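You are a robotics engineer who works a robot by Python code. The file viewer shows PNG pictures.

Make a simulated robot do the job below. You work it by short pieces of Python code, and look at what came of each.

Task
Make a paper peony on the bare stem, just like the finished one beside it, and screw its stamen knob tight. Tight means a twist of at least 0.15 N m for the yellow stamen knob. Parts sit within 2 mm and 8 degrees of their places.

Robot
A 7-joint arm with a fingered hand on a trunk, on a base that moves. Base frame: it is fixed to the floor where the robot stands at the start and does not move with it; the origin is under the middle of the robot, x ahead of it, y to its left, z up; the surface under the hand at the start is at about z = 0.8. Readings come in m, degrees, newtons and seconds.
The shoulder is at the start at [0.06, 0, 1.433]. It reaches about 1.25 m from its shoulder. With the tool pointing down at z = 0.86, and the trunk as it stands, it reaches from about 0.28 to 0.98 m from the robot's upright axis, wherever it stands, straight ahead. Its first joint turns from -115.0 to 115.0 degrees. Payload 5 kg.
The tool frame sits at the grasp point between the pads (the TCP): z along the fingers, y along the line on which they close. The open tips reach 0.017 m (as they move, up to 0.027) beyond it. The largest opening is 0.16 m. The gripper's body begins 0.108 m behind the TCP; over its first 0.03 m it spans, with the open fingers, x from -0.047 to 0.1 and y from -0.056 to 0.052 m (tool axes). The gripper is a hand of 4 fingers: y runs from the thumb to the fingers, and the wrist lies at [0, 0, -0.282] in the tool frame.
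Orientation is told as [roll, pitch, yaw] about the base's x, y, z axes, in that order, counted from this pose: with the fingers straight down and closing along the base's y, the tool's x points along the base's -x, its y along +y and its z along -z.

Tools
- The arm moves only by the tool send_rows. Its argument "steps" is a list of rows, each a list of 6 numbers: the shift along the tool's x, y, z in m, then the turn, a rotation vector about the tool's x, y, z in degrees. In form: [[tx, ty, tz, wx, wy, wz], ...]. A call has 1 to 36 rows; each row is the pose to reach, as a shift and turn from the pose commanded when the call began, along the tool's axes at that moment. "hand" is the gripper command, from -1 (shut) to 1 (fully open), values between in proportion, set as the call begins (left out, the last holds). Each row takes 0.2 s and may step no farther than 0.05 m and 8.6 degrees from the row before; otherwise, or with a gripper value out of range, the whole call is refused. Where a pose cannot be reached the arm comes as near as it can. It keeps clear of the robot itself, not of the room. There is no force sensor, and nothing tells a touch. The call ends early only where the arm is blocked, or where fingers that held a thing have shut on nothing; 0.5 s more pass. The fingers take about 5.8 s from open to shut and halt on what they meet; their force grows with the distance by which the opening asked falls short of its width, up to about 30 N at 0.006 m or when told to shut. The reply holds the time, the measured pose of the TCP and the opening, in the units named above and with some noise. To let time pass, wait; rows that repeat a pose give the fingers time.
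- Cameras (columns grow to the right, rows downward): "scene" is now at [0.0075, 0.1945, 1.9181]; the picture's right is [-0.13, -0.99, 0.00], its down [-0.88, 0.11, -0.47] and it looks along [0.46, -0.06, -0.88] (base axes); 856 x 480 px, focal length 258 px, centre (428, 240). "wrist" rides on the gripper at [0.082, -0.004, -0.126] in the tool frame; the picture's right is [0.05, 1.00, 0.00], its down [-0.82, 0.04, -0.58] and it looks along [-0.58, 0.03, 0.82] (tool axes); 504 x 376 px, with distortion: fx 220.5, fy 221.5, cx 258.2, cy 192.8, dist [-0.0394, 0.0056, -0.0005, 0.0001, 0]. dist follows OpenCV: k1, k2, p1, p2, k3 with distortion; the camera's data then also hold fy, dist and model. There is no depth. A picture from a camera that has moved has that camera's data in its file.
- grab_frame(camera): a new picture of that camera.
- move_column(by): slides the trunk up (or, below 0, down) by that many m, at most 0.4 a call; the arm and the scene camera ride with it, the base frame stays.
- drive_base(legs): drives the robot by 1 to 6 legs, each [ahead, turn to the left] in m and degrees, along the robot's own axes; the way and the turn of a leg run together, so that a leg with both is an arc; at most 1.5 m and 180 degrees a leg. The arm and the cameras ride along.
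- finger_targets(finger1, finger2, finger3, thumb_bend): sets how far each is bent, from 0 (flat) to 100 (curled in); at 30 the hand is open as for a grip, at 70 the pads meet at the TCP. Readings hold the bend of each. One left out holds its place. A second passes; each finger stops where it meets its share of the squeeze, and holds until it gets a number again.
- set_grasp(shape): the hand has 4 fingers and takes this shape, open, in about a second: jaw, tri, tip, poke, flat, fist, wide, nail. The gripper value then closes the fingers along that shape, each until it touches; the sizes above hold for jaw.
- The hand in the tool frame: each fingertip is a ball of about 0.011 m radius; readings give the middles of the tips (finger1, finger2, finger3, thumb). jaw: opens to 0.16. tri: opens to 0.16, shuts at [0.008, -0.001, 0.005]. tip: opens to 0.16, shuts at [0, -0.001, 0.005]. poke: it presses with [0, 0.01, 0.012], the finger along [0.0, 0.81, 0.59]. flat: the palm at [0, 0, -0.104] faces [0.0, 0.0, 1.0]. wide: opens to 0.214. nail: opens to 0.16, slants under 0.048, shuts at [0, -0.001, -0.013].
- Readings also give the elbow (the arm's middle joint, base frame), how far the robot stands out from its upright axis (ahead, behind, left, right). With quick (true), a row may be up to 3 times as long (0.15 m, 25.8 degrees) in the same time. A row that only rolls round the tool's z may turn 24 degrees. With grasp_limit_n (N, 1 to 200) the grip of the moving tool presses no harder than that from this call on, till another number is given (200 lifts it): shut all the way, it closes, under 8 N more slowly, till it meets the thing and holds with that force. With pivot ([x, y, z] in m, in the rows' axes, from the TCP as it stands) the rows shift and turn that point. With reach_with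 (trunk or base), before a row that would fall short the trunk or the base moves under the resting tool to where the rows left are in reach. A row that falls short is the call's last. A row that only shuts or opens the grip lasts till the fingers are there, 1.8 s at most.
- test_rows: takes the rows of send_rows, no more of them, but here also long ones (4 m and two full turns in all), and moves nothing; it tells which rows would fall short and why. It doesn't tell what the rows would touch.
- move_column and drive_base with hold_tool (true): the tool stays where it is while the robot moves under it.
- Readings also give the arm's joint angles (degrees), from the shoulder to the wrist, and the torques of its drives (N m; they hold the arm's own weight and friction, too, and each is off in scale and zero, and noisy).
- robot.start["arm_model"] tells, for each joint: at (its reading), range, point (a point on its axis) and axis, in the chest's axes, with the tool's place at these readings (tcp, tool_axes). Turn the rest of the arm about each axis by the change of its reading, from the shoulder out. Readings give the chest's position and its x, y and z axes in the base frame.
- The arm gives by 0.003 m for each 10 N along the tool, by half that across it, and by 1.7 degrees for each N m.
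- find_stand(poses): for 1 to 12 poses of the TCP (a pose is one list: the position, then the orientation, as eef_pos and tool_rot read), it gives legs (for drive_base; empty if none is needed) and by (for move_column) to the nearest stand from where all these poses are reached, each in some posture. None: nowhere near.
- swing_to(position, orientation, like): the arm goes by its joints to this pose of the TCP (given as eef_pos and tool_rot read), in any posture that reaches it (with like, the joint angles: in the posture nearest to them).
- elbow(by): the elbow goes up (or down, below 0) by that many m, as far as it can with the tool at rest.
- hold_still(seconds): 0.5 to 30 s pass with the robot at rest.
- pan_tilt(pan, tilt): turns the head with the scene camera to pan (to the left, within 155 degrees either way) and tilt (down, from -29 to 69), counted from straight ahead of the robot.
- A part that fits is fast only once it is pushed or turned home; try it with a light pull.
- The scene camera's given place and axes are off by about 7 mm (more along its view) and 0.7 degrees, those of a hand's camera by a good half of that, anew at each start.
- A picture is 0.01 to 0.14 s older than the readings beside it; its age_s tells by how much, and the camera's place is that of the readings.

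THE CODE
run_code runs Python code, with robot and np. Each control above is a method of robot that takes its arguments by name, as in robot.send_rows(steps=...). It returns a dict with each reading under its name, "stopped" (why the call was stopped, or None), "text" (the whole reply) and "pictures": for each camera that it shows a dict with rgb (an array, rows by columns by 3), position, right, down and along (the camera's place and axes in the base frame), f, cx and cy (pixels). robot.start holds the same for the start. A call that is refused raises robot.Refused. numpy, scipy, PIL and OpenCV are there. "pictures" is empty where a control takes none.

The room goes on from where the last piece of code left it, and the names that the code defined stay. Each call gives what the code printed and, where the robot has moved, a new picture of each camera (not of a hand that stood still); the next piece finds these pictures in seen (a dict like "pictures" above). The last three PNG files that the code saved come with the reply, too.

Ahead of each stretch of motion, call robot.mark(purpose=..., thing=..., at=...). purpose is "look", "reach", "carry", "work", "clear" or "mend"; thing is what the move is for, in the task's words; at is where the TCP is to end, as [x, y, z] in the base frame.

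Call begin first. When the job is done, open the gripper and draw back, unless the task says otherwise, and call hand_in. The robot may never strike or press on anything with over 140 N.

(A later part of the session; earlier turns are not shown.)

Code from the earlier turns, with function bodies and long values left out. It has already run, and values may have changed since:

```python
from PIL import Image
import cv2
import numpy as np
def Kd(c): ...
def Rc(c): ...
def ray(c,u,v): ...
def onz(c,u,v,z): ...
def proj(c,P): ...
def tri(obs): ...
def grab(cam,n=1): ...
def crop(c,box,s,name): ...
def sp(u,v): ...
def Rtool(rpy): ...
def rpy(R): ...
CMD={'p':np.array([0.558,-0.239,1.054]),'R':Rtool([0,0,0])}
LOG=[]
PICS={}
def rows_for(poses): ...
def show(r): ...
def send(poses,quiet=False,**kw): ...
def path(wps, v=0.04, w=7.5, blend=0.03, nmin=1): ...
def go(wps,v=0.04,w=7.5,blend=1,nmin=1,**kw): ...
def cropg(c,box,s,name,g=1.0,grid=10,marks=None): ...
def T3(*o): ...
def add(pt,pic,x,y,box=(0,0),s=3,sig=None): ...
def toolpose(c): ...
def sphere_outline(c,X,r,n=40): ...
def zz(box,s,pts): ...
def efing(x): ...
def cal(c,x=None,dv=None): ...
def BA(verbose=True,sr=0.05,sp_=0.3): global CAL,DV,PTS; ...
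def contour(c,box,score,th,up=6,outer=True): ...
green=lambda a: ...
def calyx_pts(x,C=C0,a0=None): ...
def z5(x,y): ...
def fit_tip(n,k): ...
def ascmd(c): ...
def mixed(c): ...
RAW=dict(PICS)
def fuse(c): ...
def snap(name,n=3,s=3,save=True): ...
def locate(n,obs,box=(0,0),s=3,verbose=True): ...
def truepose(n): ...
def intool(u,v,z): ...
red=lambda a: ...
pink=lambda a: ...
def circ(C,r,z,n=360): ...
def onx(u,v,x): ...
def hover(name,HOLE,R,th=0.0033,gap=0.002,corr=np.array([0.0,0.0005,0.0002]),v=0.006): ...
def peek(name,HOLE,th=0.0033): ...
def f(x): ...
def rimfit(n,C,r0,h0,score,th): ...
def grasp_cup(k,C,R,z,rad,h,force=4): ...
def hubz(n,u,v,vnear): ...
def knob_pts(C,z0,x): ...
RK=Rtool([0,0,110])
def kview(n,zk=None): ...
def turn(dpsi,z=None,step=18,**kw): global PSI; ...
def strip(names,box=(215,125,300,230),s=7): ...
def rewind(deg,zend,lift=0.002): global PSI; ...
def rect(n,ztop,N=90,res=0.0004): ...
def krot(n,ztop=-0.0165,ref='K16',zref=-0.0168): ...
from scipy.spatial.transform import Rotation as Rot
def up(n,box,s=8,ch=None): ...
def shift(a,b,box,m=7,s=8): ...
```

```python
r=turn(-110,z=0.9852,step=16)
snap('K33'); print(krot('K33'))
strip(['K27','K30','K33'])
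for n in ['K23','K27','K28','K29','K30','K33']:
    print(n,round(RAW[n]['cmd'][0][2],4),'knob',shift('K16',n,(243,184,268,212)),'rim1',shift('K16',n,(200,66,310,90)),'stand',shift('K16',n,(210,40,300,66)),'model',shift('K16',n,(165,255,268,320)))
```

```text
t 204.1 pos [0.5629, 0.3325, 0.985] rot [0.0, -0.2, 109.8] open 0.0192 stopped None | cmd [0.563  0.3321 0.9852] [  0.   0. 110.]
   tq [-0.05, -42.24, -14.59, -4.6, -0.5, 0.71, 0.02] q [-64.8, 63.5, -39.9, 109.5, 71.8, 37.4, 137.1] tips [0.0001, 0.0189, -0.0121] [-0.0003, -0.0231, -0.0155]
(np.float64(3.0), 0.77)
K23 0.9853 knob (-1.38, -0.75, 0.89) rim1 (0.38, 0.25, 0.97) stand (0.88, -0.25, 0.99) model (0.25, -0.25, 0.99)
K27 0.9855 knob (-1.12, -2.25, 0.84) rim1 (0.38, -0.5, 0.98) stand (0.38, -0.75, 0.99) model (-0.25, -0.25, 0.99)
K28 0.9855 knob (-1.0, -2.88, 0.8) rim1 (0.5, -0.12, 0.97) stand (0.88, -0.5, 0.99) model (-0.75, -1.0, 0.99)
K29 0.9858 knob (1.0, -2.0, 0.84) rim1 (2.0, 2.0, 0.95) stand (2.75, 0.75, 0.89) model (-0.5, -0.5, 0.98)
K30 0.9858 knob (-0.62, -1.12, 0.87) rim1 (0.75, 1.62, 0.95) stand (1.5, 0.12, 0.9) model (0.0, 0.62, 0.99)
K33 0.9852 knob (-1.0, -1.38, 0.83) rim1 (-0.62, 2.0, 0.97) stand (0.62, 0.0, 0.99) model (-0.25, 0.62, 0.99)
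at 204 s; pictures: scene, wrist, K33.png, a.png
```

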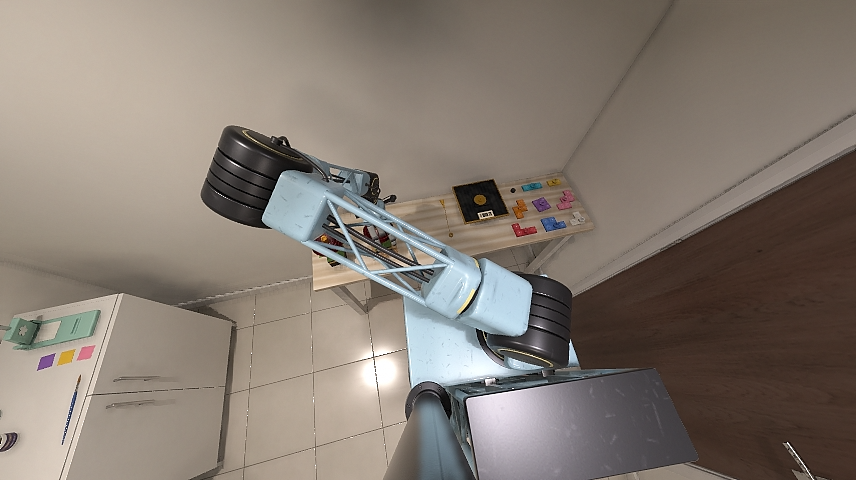

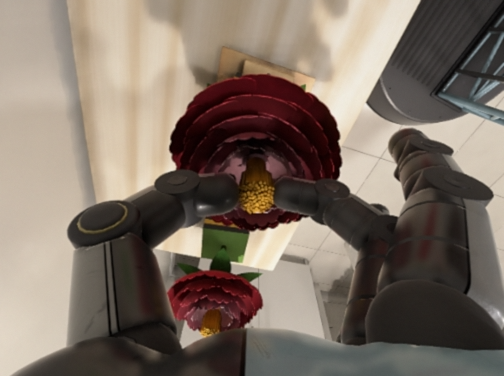

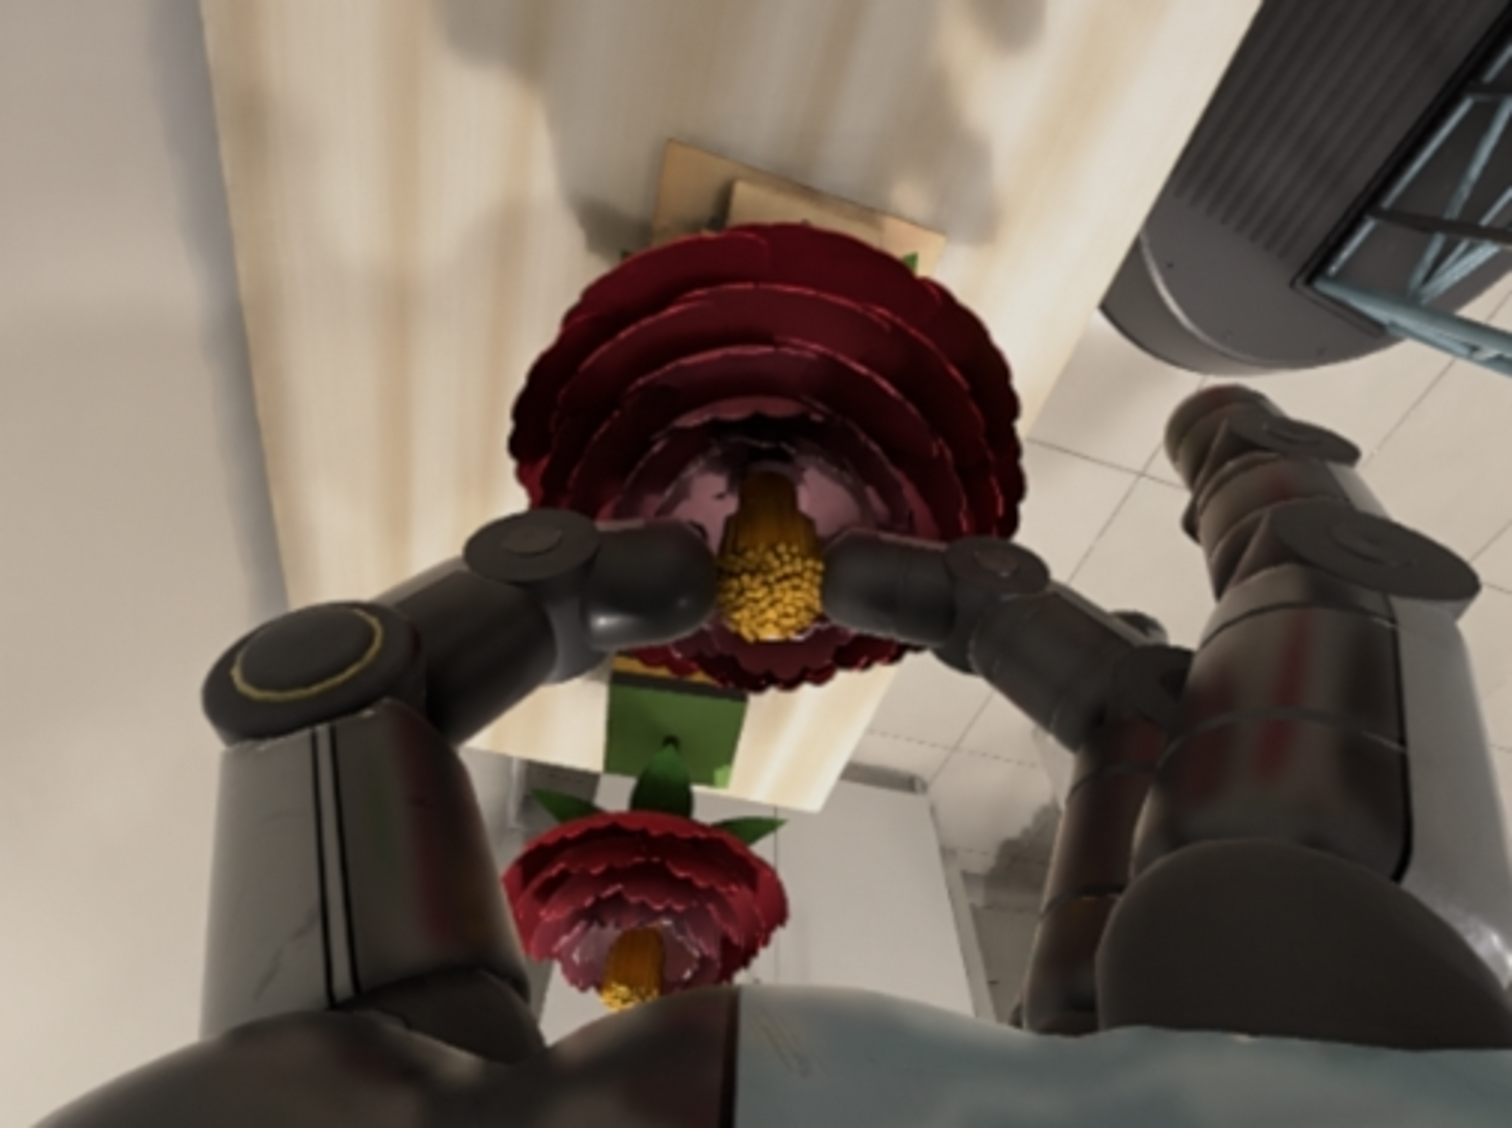

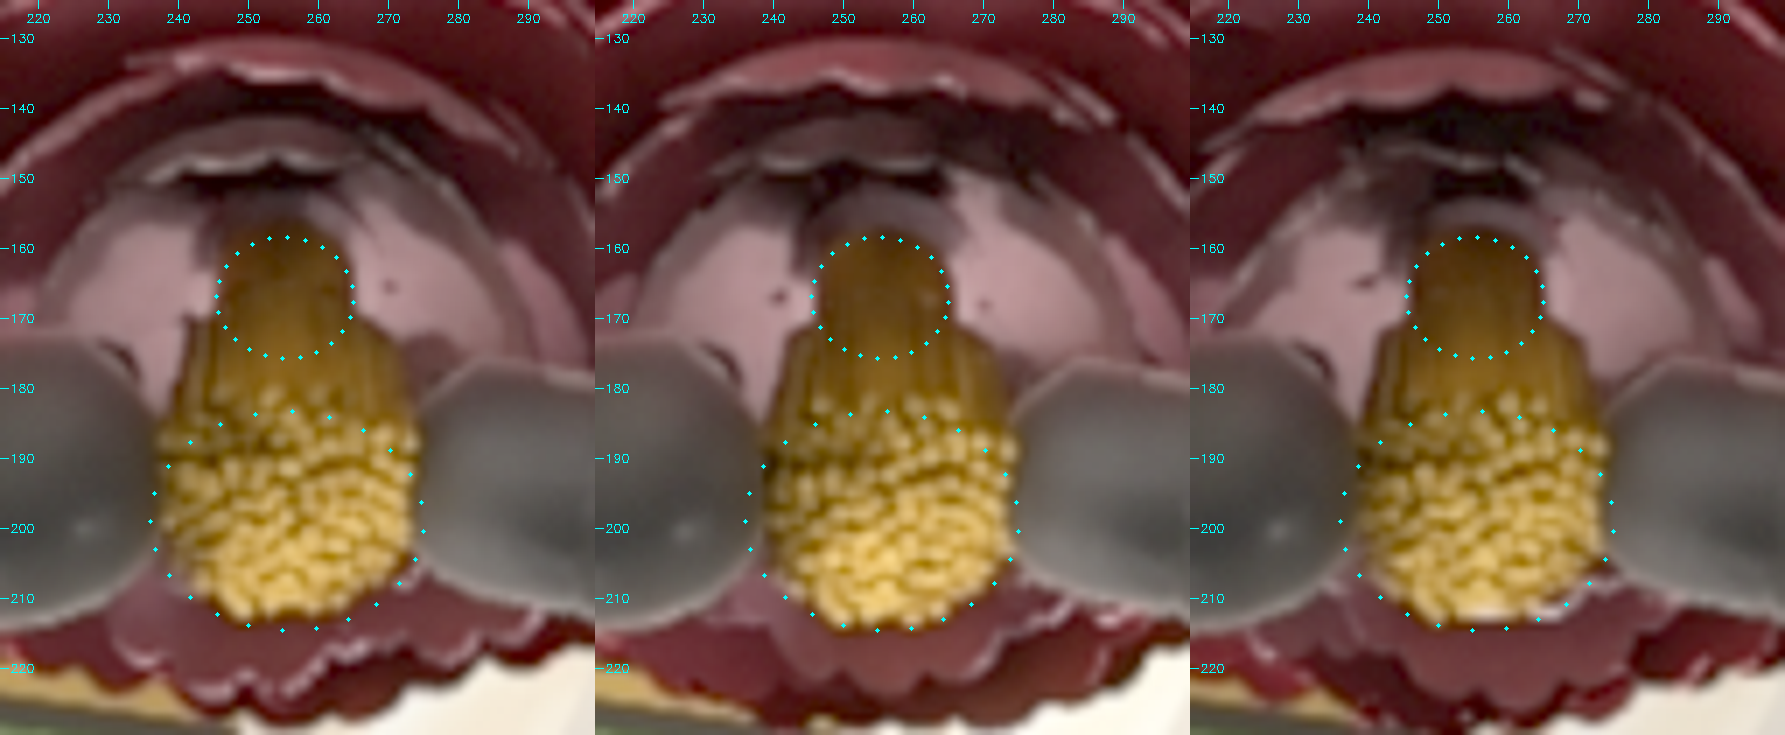

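```python
from scipy.optimize import least_squares
from scipy.ndimage import map_coordinates
def hp(n,s1=0.8,s2=4):
    a=np.log(PICS[n]['rgb'].astype(np.float32)+15)
    a=cv2.GaussianBlur(a,(0,0),s1)-cv2.GaussianBlur(a,(0,0),s2)
    return a[...,1]
c0=cal('K16'); K_,d_=Kd(c0)
def rays(c,uv):
    x=cv2.undistortPoints(uv.reshape(-1,1,2).astype(np.float64),K_,d_)[:,0]; return np.c_[x,np.ones(len(x))]@Rc(c).T
def poly(pts):
    m=np.zeros((376,504),np.uint8); cv2.fillPoly(m,[np.array(pts,np.int32)],1); v,u=np.nonzero(m); return np.c_[u,v].astype(float)
H0=hp('K16'); gm=np.hypot(*np.gradient(H0))
def pts_on(pl,z,top=600):
    uv=poly(pl); g=gm[uv[:,1].astype(int),uv[:,0].astype(int)]; uv=uv[np.argsort(-g)[:top]]
    r=rays(c0,uv); o=c0['position']; return uv,o+r*((z-o[2])/r[:,2])[:,None]
sets=[pts_on([(212,40),(322,70),(318,84),(300,76),(245,56),(236,68),(214,70)],0.812),
      pts_on([(165,245),(195,245),(195,262),(165,257)],0.80,200),pts_on([(250,255),(285,228),(300,228),(278,274),(250,270)],0.80,300),
      pts_on([(410,2),(420,2),(352,140),(345,135)],0.80,300),
      pts_on([(198,228),(252,232),(247,262),(234,262),(234,245),(208,245),(208,258),(198,256)],0.84,300),
      pts_on([(350,140),(385,140),(385,195),(350,195)],0.0,300),pts_on([(270,285),(325,265),(335,325),(270,325)],0.3,300),
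      pts_on([(168,290),(200,277),(235,277),(262,295),(255,320),(185,322)],0.97,900)]
UV=np.vstack([s[0] for s in sets]); PW=np.vstack([s[1] for s in sets]); I0=H0[UV[:,1].astype(int),UV[:,0].astype(int)]
Wt=np.concatenate([np.full(len(s[0]),1/(0.02+H0[s[0][:,1].astype(int),s[0][:,0].astype(int)].std())) for s in sets])
def camx(x):
    d=dict(c0); Rr=Rot.from_rotvec(x[:3],degrees=True).as_matrix(); d['position']=c0['position']+x[3:]/1000
    d['right'],d['down'],d['along']=(Rr@Rc(c0)).T; return d
kuv=poly([(243,186),(268,186),(272,198),(266,210),(248,210),(241,198)]); kr=rays(c0,kuv); KP=c0['position']+kr*((1.001-c0['position'][2])/kr[:,2])[:,None]
KC=onz(c0,256.5,198.5,1.001); HK0=hp('K16',0.6,2); KI0=HK0[kuv[:,1].astype(int),kuv[:,0].astype(int)]; KI0=KI0/KI0.std()
def align(n):
    H=hp(n)
    def res(x):
        q=proj(camx(x),PW); return np.r_[(map_coordinates(H,[q[:,1],q[:,0]],order=3,mode='nearest')-I0)*Wt,x[:3]/0.15*.5,x[3:]/1.0*.5]
    s=least_squares(res,np.zeros(6)+1e-3,diff_step=None,x_scale=[.1,.1,.1,.5,.5,.5],jac=lambda x:np.array([(res(x+e*h)-res(x-e*h))/(2*h) for e,h in zip(np.eye(6),[.02]*3+[.1]*3)]).T,loss='soft_l1',f_scale=.5)
    c=camx(s.x); HK=hp(n,0.6,2); best=[]
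    ty=RK[:,1]
    for a in np.arange(-6,6.1,2):
        Pp=(KP-KC)@Rot.from_euler('z',a,degrees=True).as_matrix().T+KC
        for dz in np.arange(-5,3,.25):
            for dy in np.arange(-2,2.1,.25):
                q=proj(c,Pp+np.array([0,0,dz/1000])+ty*dy/1000); v=map_coordinates(HK,[q[:,1],q[:,0]],order=1); best.append((np.corrcoef(v,KI0)[0,1],a,dz,dy))
    b=max(best)
    return s.x,b
for n in ['K9','K10','K11','K16','K17','K18','K19','K23','K24','K25','K27','K28','K29','K30','K33']:
    x,b=align(n); print(n,round(RAW[n]['cmd'][0][2],4),np.round(x,2),'knob',np.round(b,2))
```

```text
K9 0.985 [-0.02 -0.03  0.19  0.74  0.48 -0.66] knob [ 0.8  -2.    1.25 -1.25]
K10 0.9862 [-0.06 -0.08  0.2   1.06  1.19  0.78] knob [ 0.84 -2.    1.25 -1.  ]
K11 0.9862 [-0.01 -0.05  0.16  0.87  0.56  0.26] knob [ 0.85 -2.    0.75 -0.75]
K16 0.9854 [ 0. -0.  0.  0. -0. -0.] knob [1. 0. 0. 0.]
K17 0.9854 [0.04 0.01 0.31 0.46 0.02 0.49] knob [ 0.78  0.   -0.25 -1.  ]
K18 0.986 [-0.03 -0.22  0.81  0.79  0.41  1.3 ] knob [ 0.76  0.    0.25 -1.25]
K19 0.986 [ 0.05 -0.12  0.39  0.32  0.05  0.09] knob [ 0.8   0.    0.   -1.25]
K23 0.9853 [ 0.1  -0.03  0.15  0.9   0.09 -0.16] knob [ 0.79  2.   -0.75 -1.75]
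K24 0.986 [-0.29 -0.28  0.32 -0.09  1.32  1.85] knob [ 0.76  2.   -0.75 -1.  ]
K25 0.986 [-0.23 -0.23  0.02 -0.51  1.03  0.41] knob [ 0.77  2.   -1.   -1.  ]
K27 0.9855 [ 0.01  0.03  0.2   0.53  0.87 -0.33] knob [ 0.77  2.   -1.5  -1.25]
K28 0.9855 [ 0.08 -0.04  0.43  0.83  0.38  0.65] knob [ 0.82  2.   -2.   -1.  ]
K29 0.9858 [-0.09 -0.37  0.82  2.31  0.61  1.66] knob [ 0.81  2.   -1.75 -1.  ]
K30 0.9858 [-0.04 -0.26  0.27  0.8   0.18 -0.21] knob [ 0.83  2.   -2.   -1.25]
K33 0.9852 [ 0.08 -0.    0.22  0.94 -0.23 -1.13] knob [ 0.83  4.   -3.   -1.  ]
at 204 s; pictures: none, as the robot has not moved
```

```python
send([(CMD['p'],CMD['R'])],hand=-0.64)
snap('K34',save=False)
rewind(360,0.9856,lift=0.005)
snap('K35',save=False)
send([(CMD['p'],CMD['R'])],hand=-1,grasp_limit_n=14)
snap('K36',save=False); print(krot('K36',ztop=-0.0155))
r=turn(-90,z=0.9854,step=15)
snap('K37'); print(krot('K37',ztop=-0.0155))
strip(['K35','K36','K37'])
```

```text
t 205.6 pos [0.5619, 0.3326, 0.9845] rot [0.0, -0.2, 110.0] open 0.0313 stopped None | cmd [0.563  0.3321 0.9852] [  0.   0. 110.]
t 209.6 pos [0.5637, 0.3327, 0.9859] rot [-0.1, 0.2, 110.3] open 0.0325 stopped None | cmd [0.563  0.3321 0.9856] [  0.   0. 110.]
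   tq [-0.6, -41.69, 8.4, -5.21, -0.37, 0.91, 0.24] q [-14.6, 56.7, 23.5, 109.4, -52.4, 25.2, -122.7]
t 211.1 pos [0.5639, 0.3328, 0.985] rot [0.2, 0.0, 110.1] open 0.0204 stopped None | cmd [0.563  0.3321 0.9856] [  0.   0. 110.]
(np.float64(3.0), 0.72)
t 213.0 pos [0.5636, 0.3335, 0.9858] rot [-0.1, 0.0, 20.2] open 0.0198 stopped None | cmd [0.5636 0.333  0.9854] [ 0.  0. 20.]
   tq [1.1, -44.56, 2.38, -5.84, -0.3, 0.65, 0.3] q [-28.0, 54.0, 6.8, 109.2, -18.1, 18.0, -60.9] tips [-0.0006, 0.0189, -0.0118] [0.0001, -0.0228, -0.0148]
(np.float64(7.0), 0.64)
at 213 s; pictures: scene, wrist, K37.png, a.png
```

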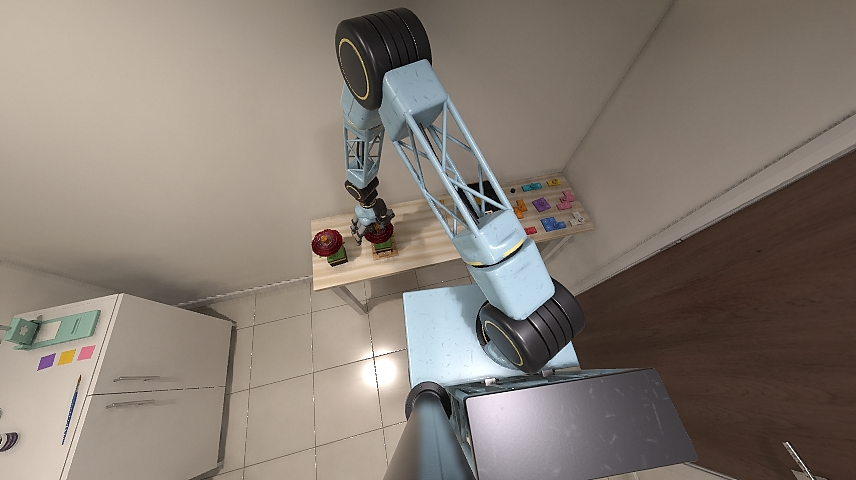

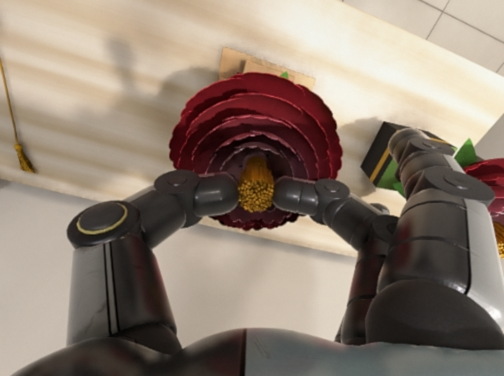

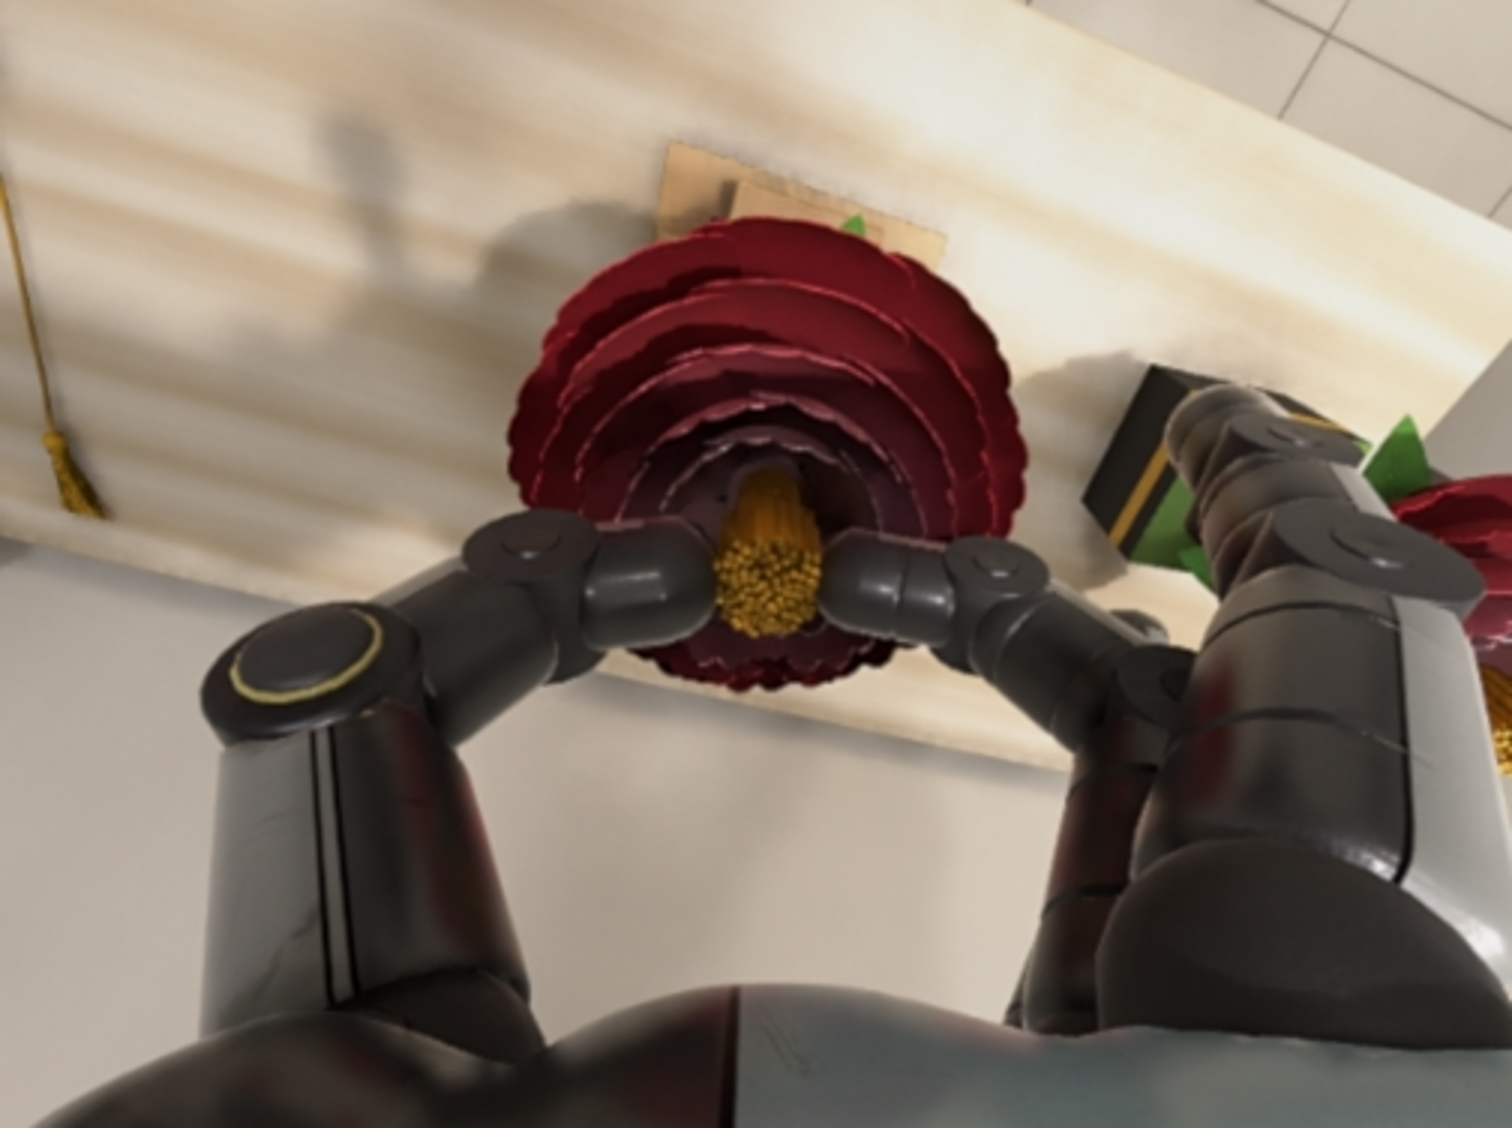

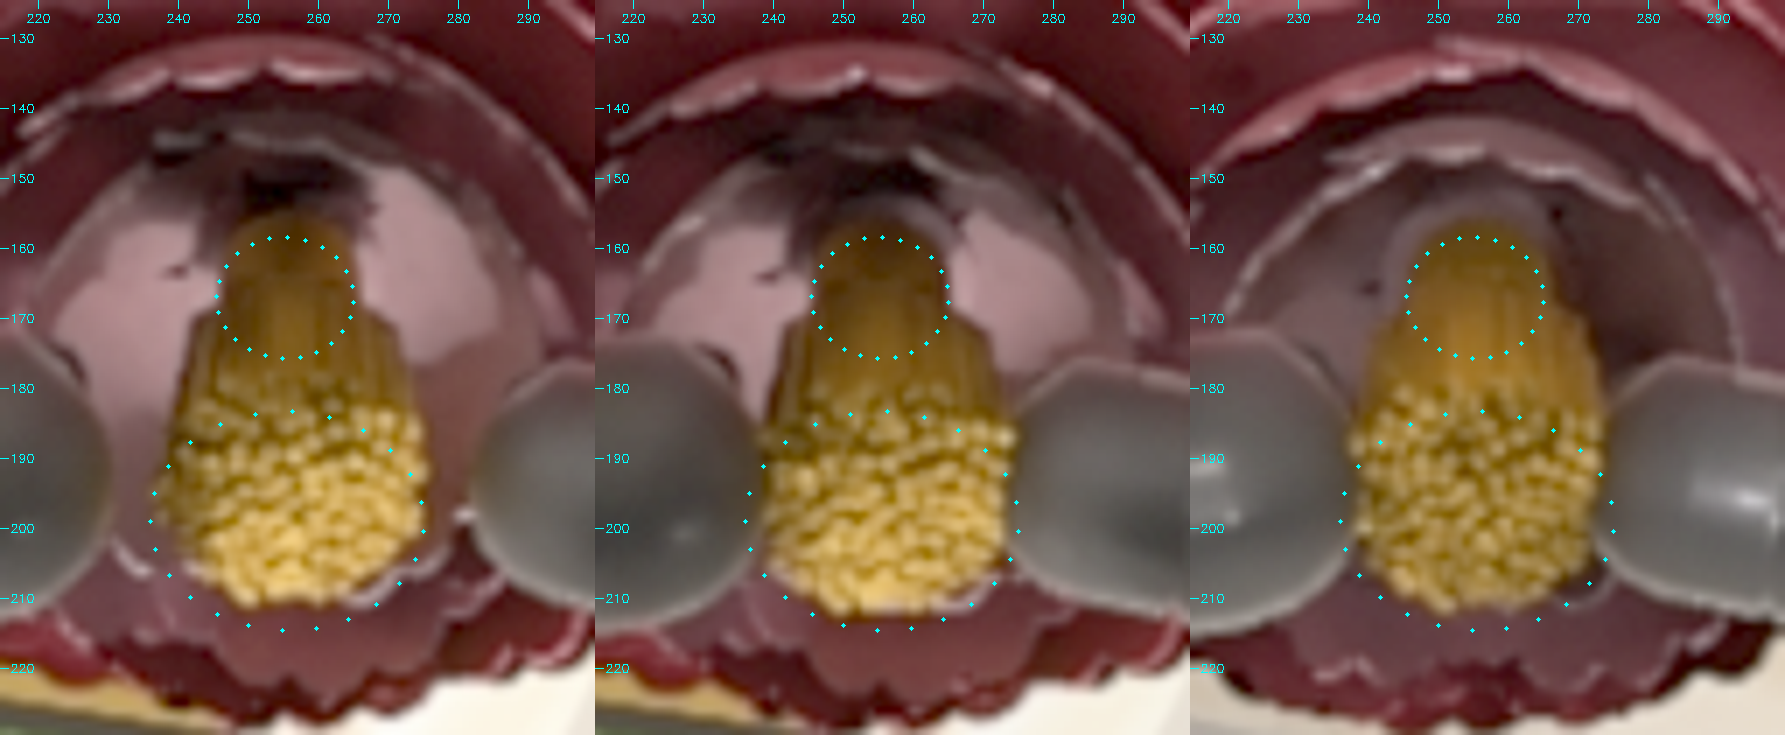

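```python
r=turn(-30,step=6)
snap('K38'); print(krot('K38',ztop=-0.0155), krot('K38',ztop=-0.0155,ref='K37',zref=-0.0155))
strip(['K36','K37','K38'])
for p,R,r_ in LOG[-26:]:
    print(r_['t'],round(np.degrees(np.arctan2(-R[1,0],-R[0,0])),1),r_['tool_rot'][2],r_['opening'],r_['joint torques'][6],r_['fingertips'][1][0],r_['fingertips'][3][0])
```

```text
t 214.6 pos [0.5641, 0.3331, 0.9858] rot [-0.1, 0.0, -10.1] open 0.0198 stopped None | cmd [0.564  0.333  0.9854] [  0.   0. -10.]
   tq [1.4, -43.2, -0.03, -5.86, -0.3, 0.87, 0.25] q [-31.8, 53.7, 2.0, 109.3, -5.4, 17.1, -41.8] tips [-0.0006, 0.0189, -0.0118] [0.0001, -0.0228, -0.0148]
(np.float64(5.0), 0.69) (np.float64(-2.0), 0.77)
154.3 110.0 109.9 0.0203 0.24 0.0005 0.0005
155.7 110.0 109.9 0.029 0.25 -0.0004 -0.0003
157.0 110.0 109.9 0.0205 0.15 0.0003 0.0001
158.7 40.0 40.2 0.0204 0.17 0.0003 0.0001
160.4 -50.0 -50.3 0.0204 0.18 0.0003 0.0001
162.0 -125.0 -125.4 0.0203 0.15 0.0003 0.0001
164.0 165.0 165.0 0.02 0.12 0.0003 0.0001
165.2 110.0 109.7 0.0202 0.17 0.0003 0.0001
166.7 110.0 109.9 0.0287 0.03 0.0 -0.0003
172.2 110.0 110.1 0.0205 0.2 0.0005 -0.0004
174.3 -30.0 -30.1 0.0195 0.17 0.0005 -0.0004
176.1 -140.0 -140.2 0.0195 0.1 0.0005 -0.0004
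178.0 110.0 110.0 0.0193 0.17 0.0005 -0.0004
179.5 110.0 110.1 0.0309 0.14 0.0 0.0
185.2 110.0 109.8 0.0204 0.21 0.0004 0.0002
187.7 -70.0 -70.0 0.0194 0.22 0.0004 -0.0009
190.2 110.0 109.9 0.019 0.21 0.0004 -0.0001
192.2 110.0 110.3 0.0299 0.12 -0.0006 -0.0005
198.1 110.0 110.0 0.02 0.19 0.0001 -0.0003
200.1 -30.0 -30.4 0.0199 0.12 0.0001 -0.0003
202.1 -140.0 -140.3 0.0195 0.23 0.0001 -0.0003
204.1 110.0 109.8 0.0192 0.02 0.0001 -0.0003
205.6 110.0 110.0 0.0313 0.13 -0.0002 -0.0005
211.1 110.0 110.1 0.0204 0.19 -0.0006 0.0001
213.0 20.0 20.2 0.0198 0.3 -0.0006 0.0001
214.6 -10.0 -10.1 0.0198 0.25 -0.0006 0.0001
at 215 s; pictures: scene, wrist, K38.png, a.png
```

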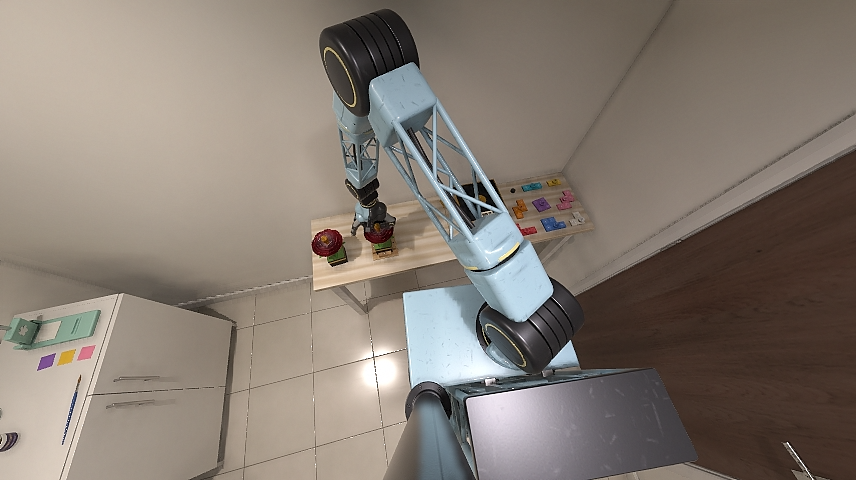

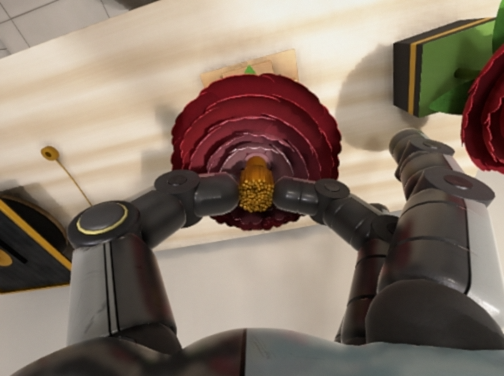

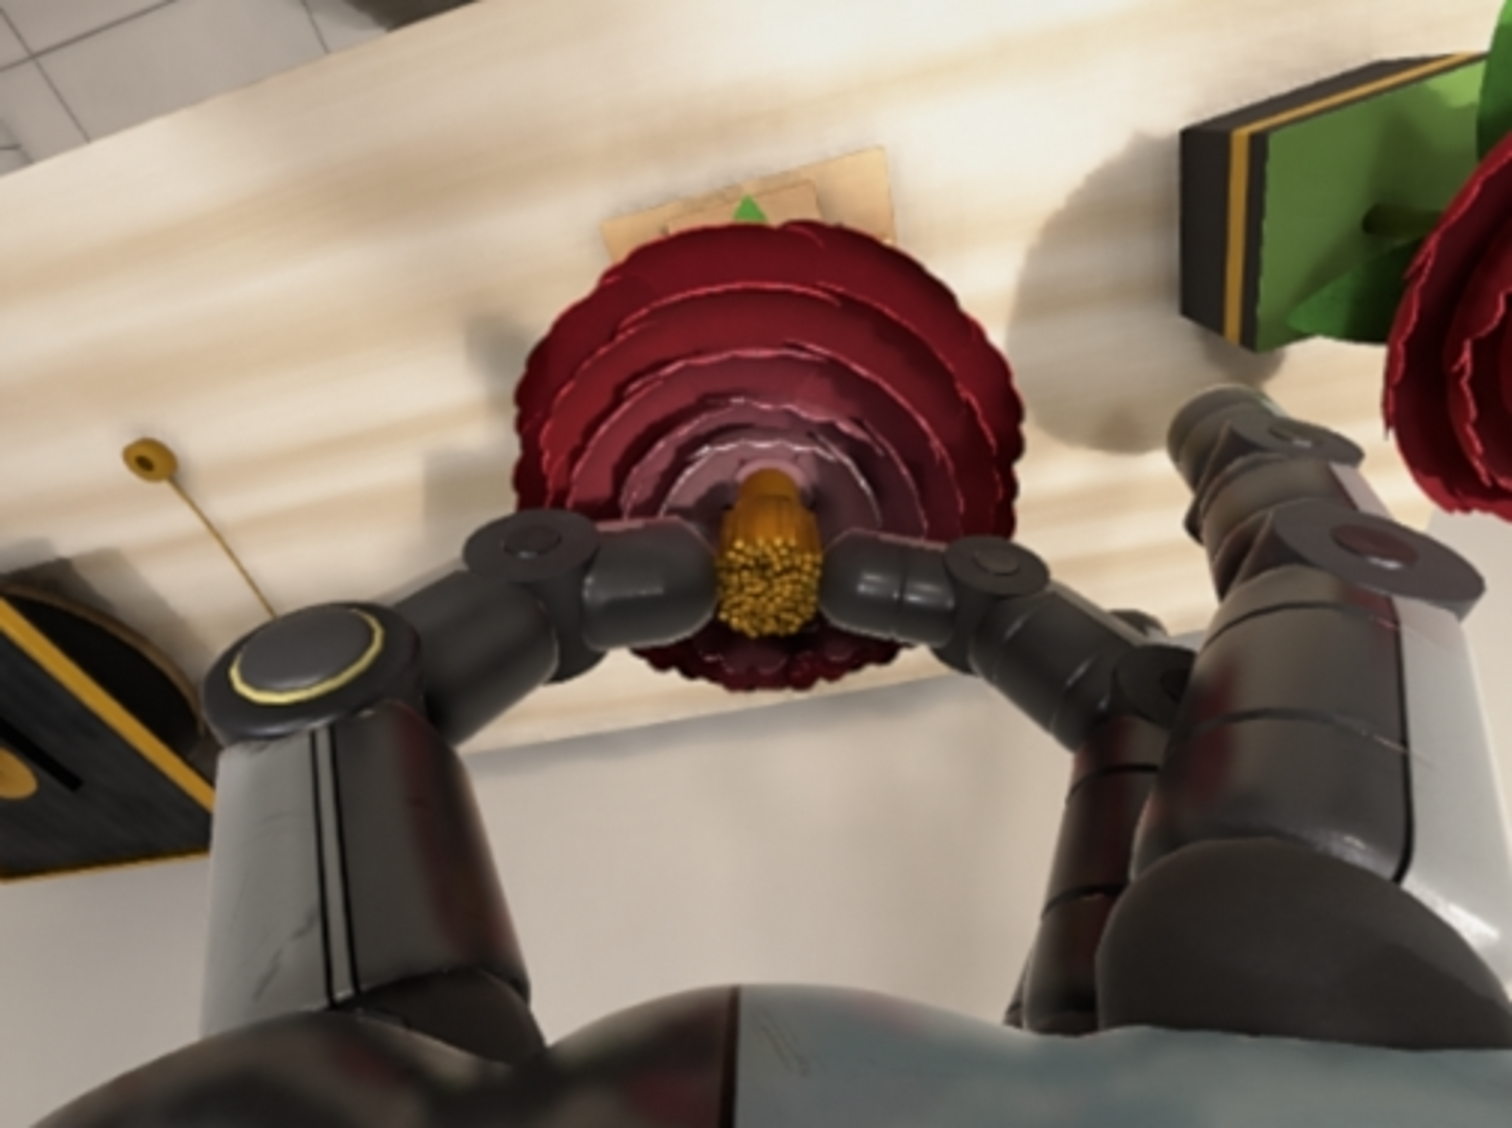

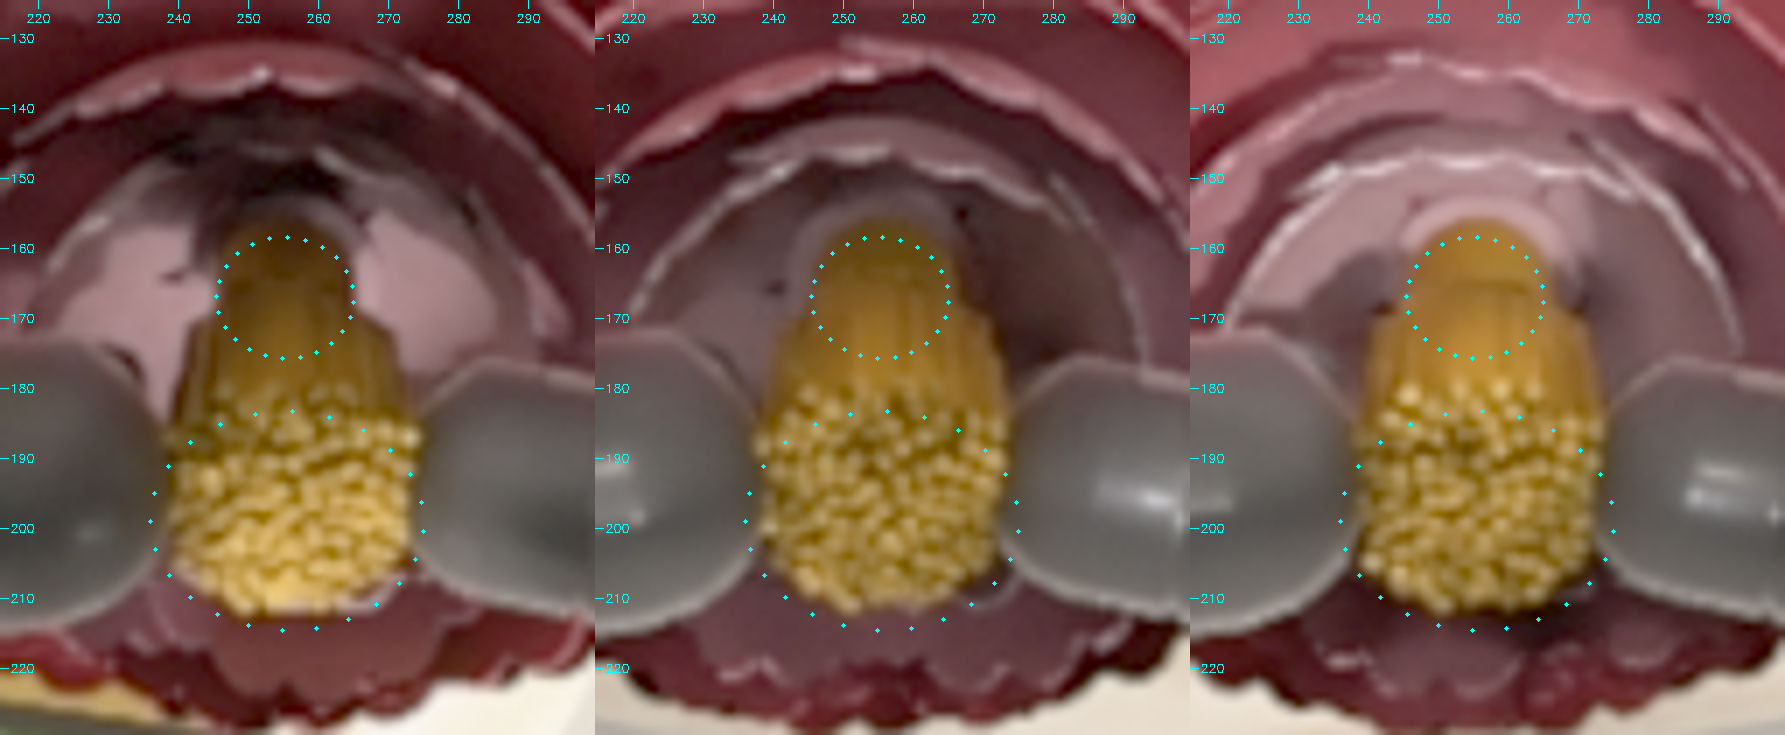

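```python
r=turn(-50,step=8)
snap('K39'); print(krot('K39',ztop=-0.0155), krot('K39',ztop=-0.0155,ref='K38',zref=-0.0155))
strip(['K37','K38','K39'])
```

```text
t 216.5 pos [0.5661, 0.332, 0.9852] rot [0.0, 0.1, -60.2] open 0.0193 stopped None | cmd [0.5644 0.3325 0.9854] [  0.   0. -60.]
   tq [-3.21, -43.2, 3.15, -4.98, -0.04, 1.07, 0.32] q [-37.8, 53.8, -5.6, 109.2, 15.8, 17.6, -10.4] tips [-0.0006, 0.0189, -0.0118] [0.0001, -0.0228, -0.0148]
(np.float64(20.0), 0.33) (np.float64(16.0), 0.58)
at 216 s; pictures: scene, wrist, K39.png, a.png
```

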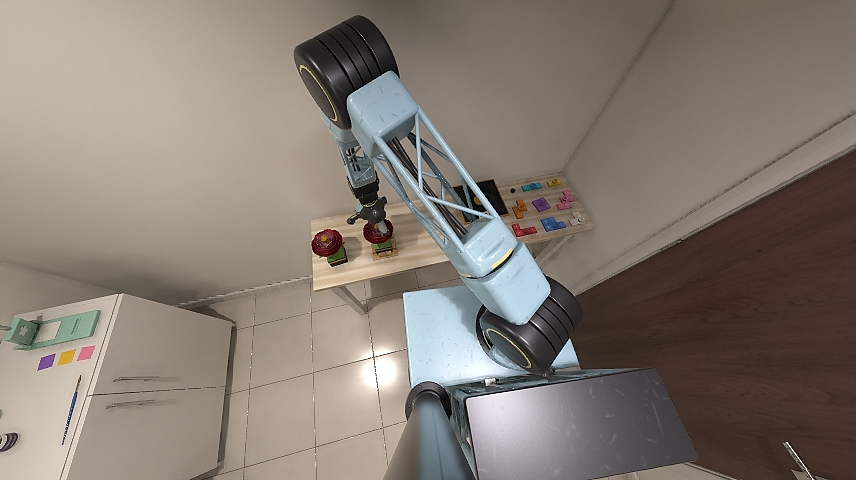

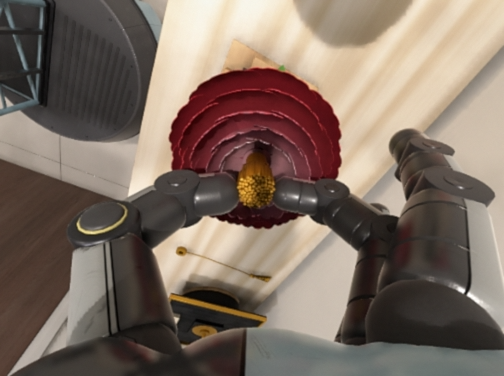

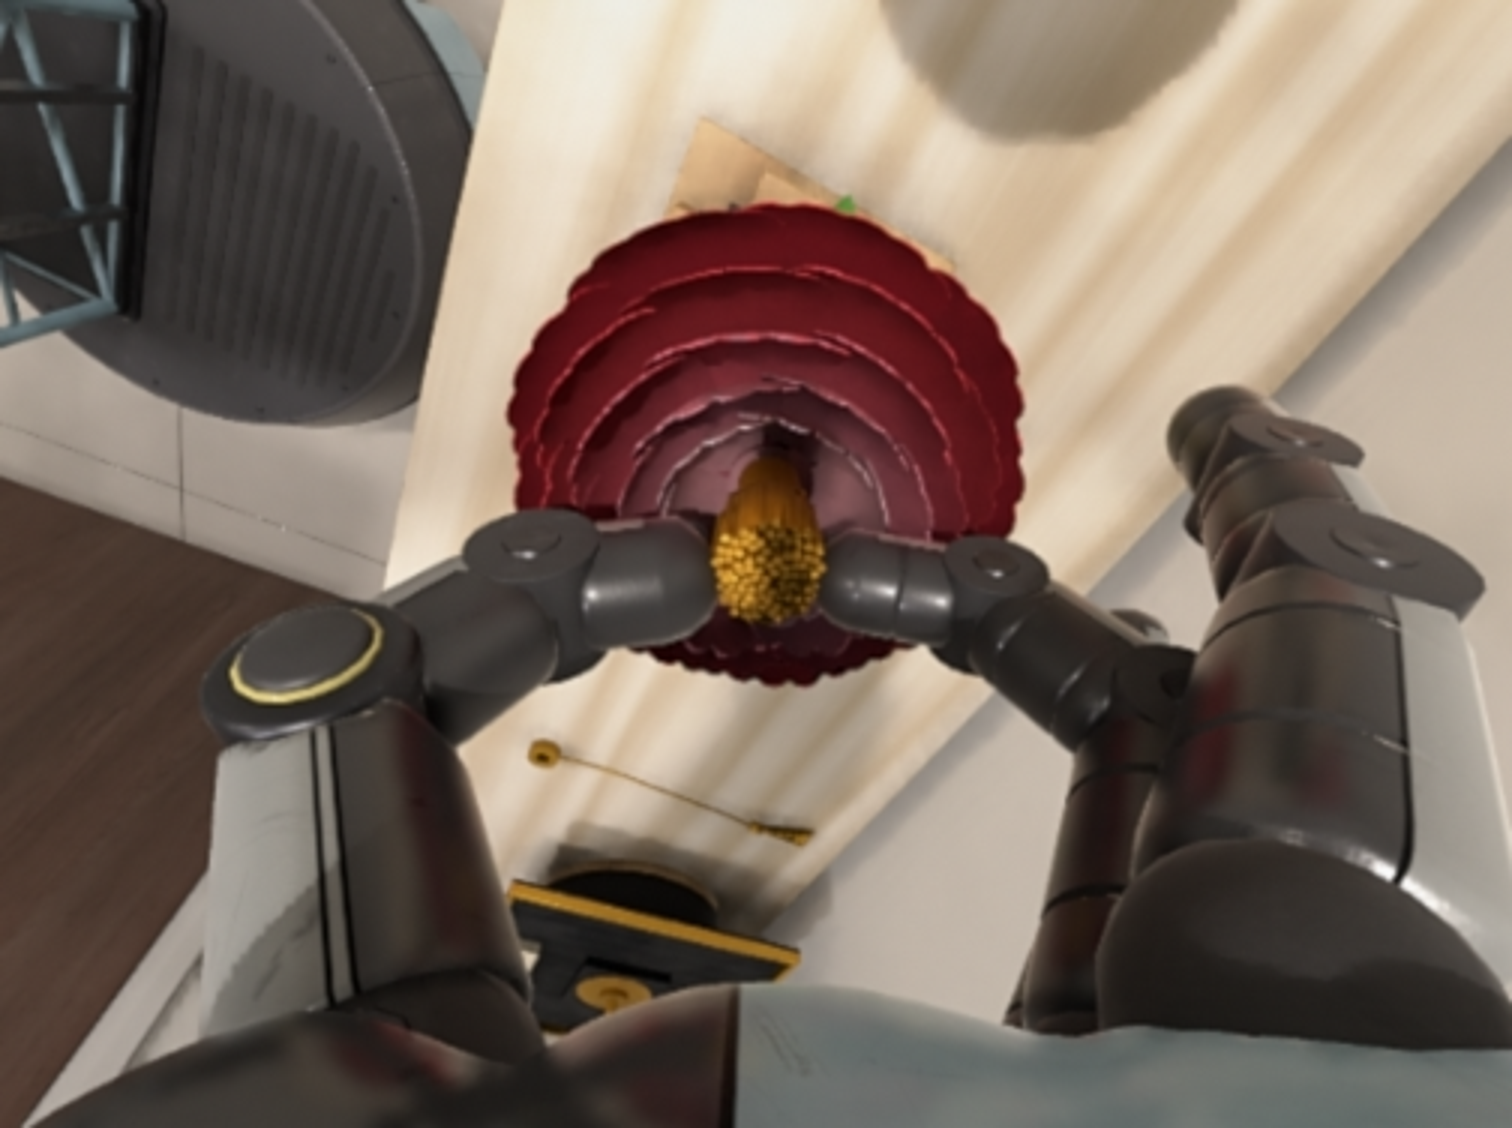

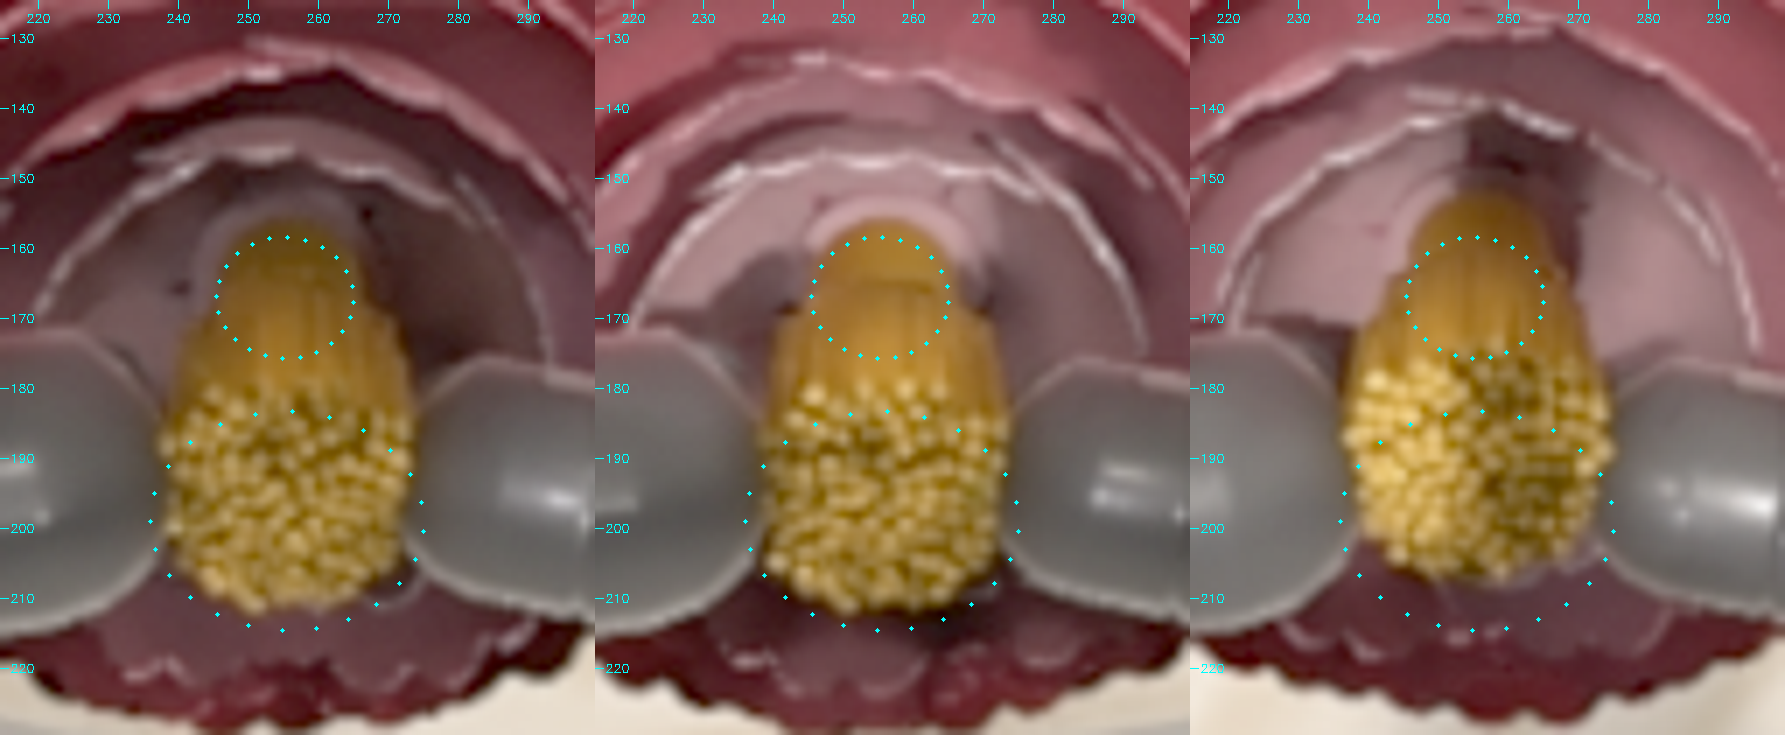

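```python
S39=grab('scene',5)
def cs(c,box=(340,200,420,275),s=11):
    a=c['rgb'][box[1]:box[3],box[0]:box[2]].astype(np.float32); a=255*(a/255)**.7
    return cv2.resize(a,None,fx=s,fy=s,interpolation=cv2.INTER_CUBIC).clip(0,255).astype(np.uint8)
prev=[r_ for p,R,r_ in LOG if r_['pictures'] and abs(r_['t']-187.7)<.2][0]['pictures']['scene']
Image.fromarray(np.hstack([cs(prev),cs(S39)])).save('s.png')
for i in range(3):
    r=robot.hold_still(seconds=0.5); print(r['t'],r['eef_pos'],r['tool_rot'],r['joint torques'],r['opening'],r['fingertips'][1],r['fingertips'][3])
```

```text
Traceback (most recent call last):
  File "code102", line 5, in <module>
    prev=[r_ for p,R,r_ in LOG if r_['pictures'] and abs(r_['t']-187.7)<.2][0]['pictures']['scene']
         ~~~~~~~~~~~~~~~~~~~~~~~~~~~~~~~~~~~~~~~~~~~~~~~~~~~~~~~~~~~~~~~~~~^^^
IndexError: list index out of range
at 216 s; pictures: none, as the robot has not moved
```

```python
Image.fromarray(np.hstack([cs(PICS['S0']),cs(S39)])).save('s.png')
for i in range(3):
    r=robot.hold_still(seconds=0.5); print(r['t'],r['eef_pos'],r['tool_rot'],r['joint torques'],r['opening'],r['fingertips'][1],r['fingertips'][3])
snap('K40',save=False); strip(['K38','K39','K40'])
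for n in ['K26','K31','K37','K38','K39','K40']:
    c=cal(n); a=PICS[n]['rgb'].astype(float)[170:218,232:280]; m=(a[...,1]>1.7*a[...,2])&(a[...,1]>.45*a[...,0])&(a[...,0]>40); v,u=np.nonzero(m); vb=np.percentile(v,99)+170; uc=u[v+170>vb-28].mean()+232
    print(n,round(uc,1),round(vb,1),np.round(onz(c,uc,vb-15.5,0.998),4))
```

```text
217.0 [0.5659, 0.3322, 0.9852] [0.0, 0.1, -60.2] [-2.29, -43.36, 2.6, -5.08, -0.07, 0.94, 0.28] 0.0193 [-0.0006, 0.0189, -0.0118] [0.0001, -0.0228, -0.0148]
217.5 [0.5657, 0.3323, 0.9853] [0.0, 0.1, -60.2] [-1.95, -42.84, 2.44, -5.03, -0.1, 0.87, 0.23] 0.0193 [-0.0006, 0.0189, -0.0118] [0.0001, -0.0228, -0.0148]
218.0 [0.5657, 0.3324, 0.9853] [0.0, 0.1, -60.2] [-2.28, -43.32, 1.35, -5.79, -0.19, 0.92, 0.32] 0.0193 [-0.0006, 0.0189, -0.0118] [0.0001, -0.0228, -0.0148]
K26 254.9 212.0 [0.5652 0.3287 0.998 ]
K31 256.0 212.0 [0.5681 0.3306 0.998 ]
K37 255.4 210.0 [0.5645 0.3324 0.998 ]
K38 255.4 211.0 [0.5657 0.332  0.998 ]
K39 255.3 206.0 [0.5629 0.3334 0.998 ]
K40 255.2 206.0 [0.5627 0.3336 0.998 ]
at 218 s; pictures: scene, wrist, s.png, a.png
```

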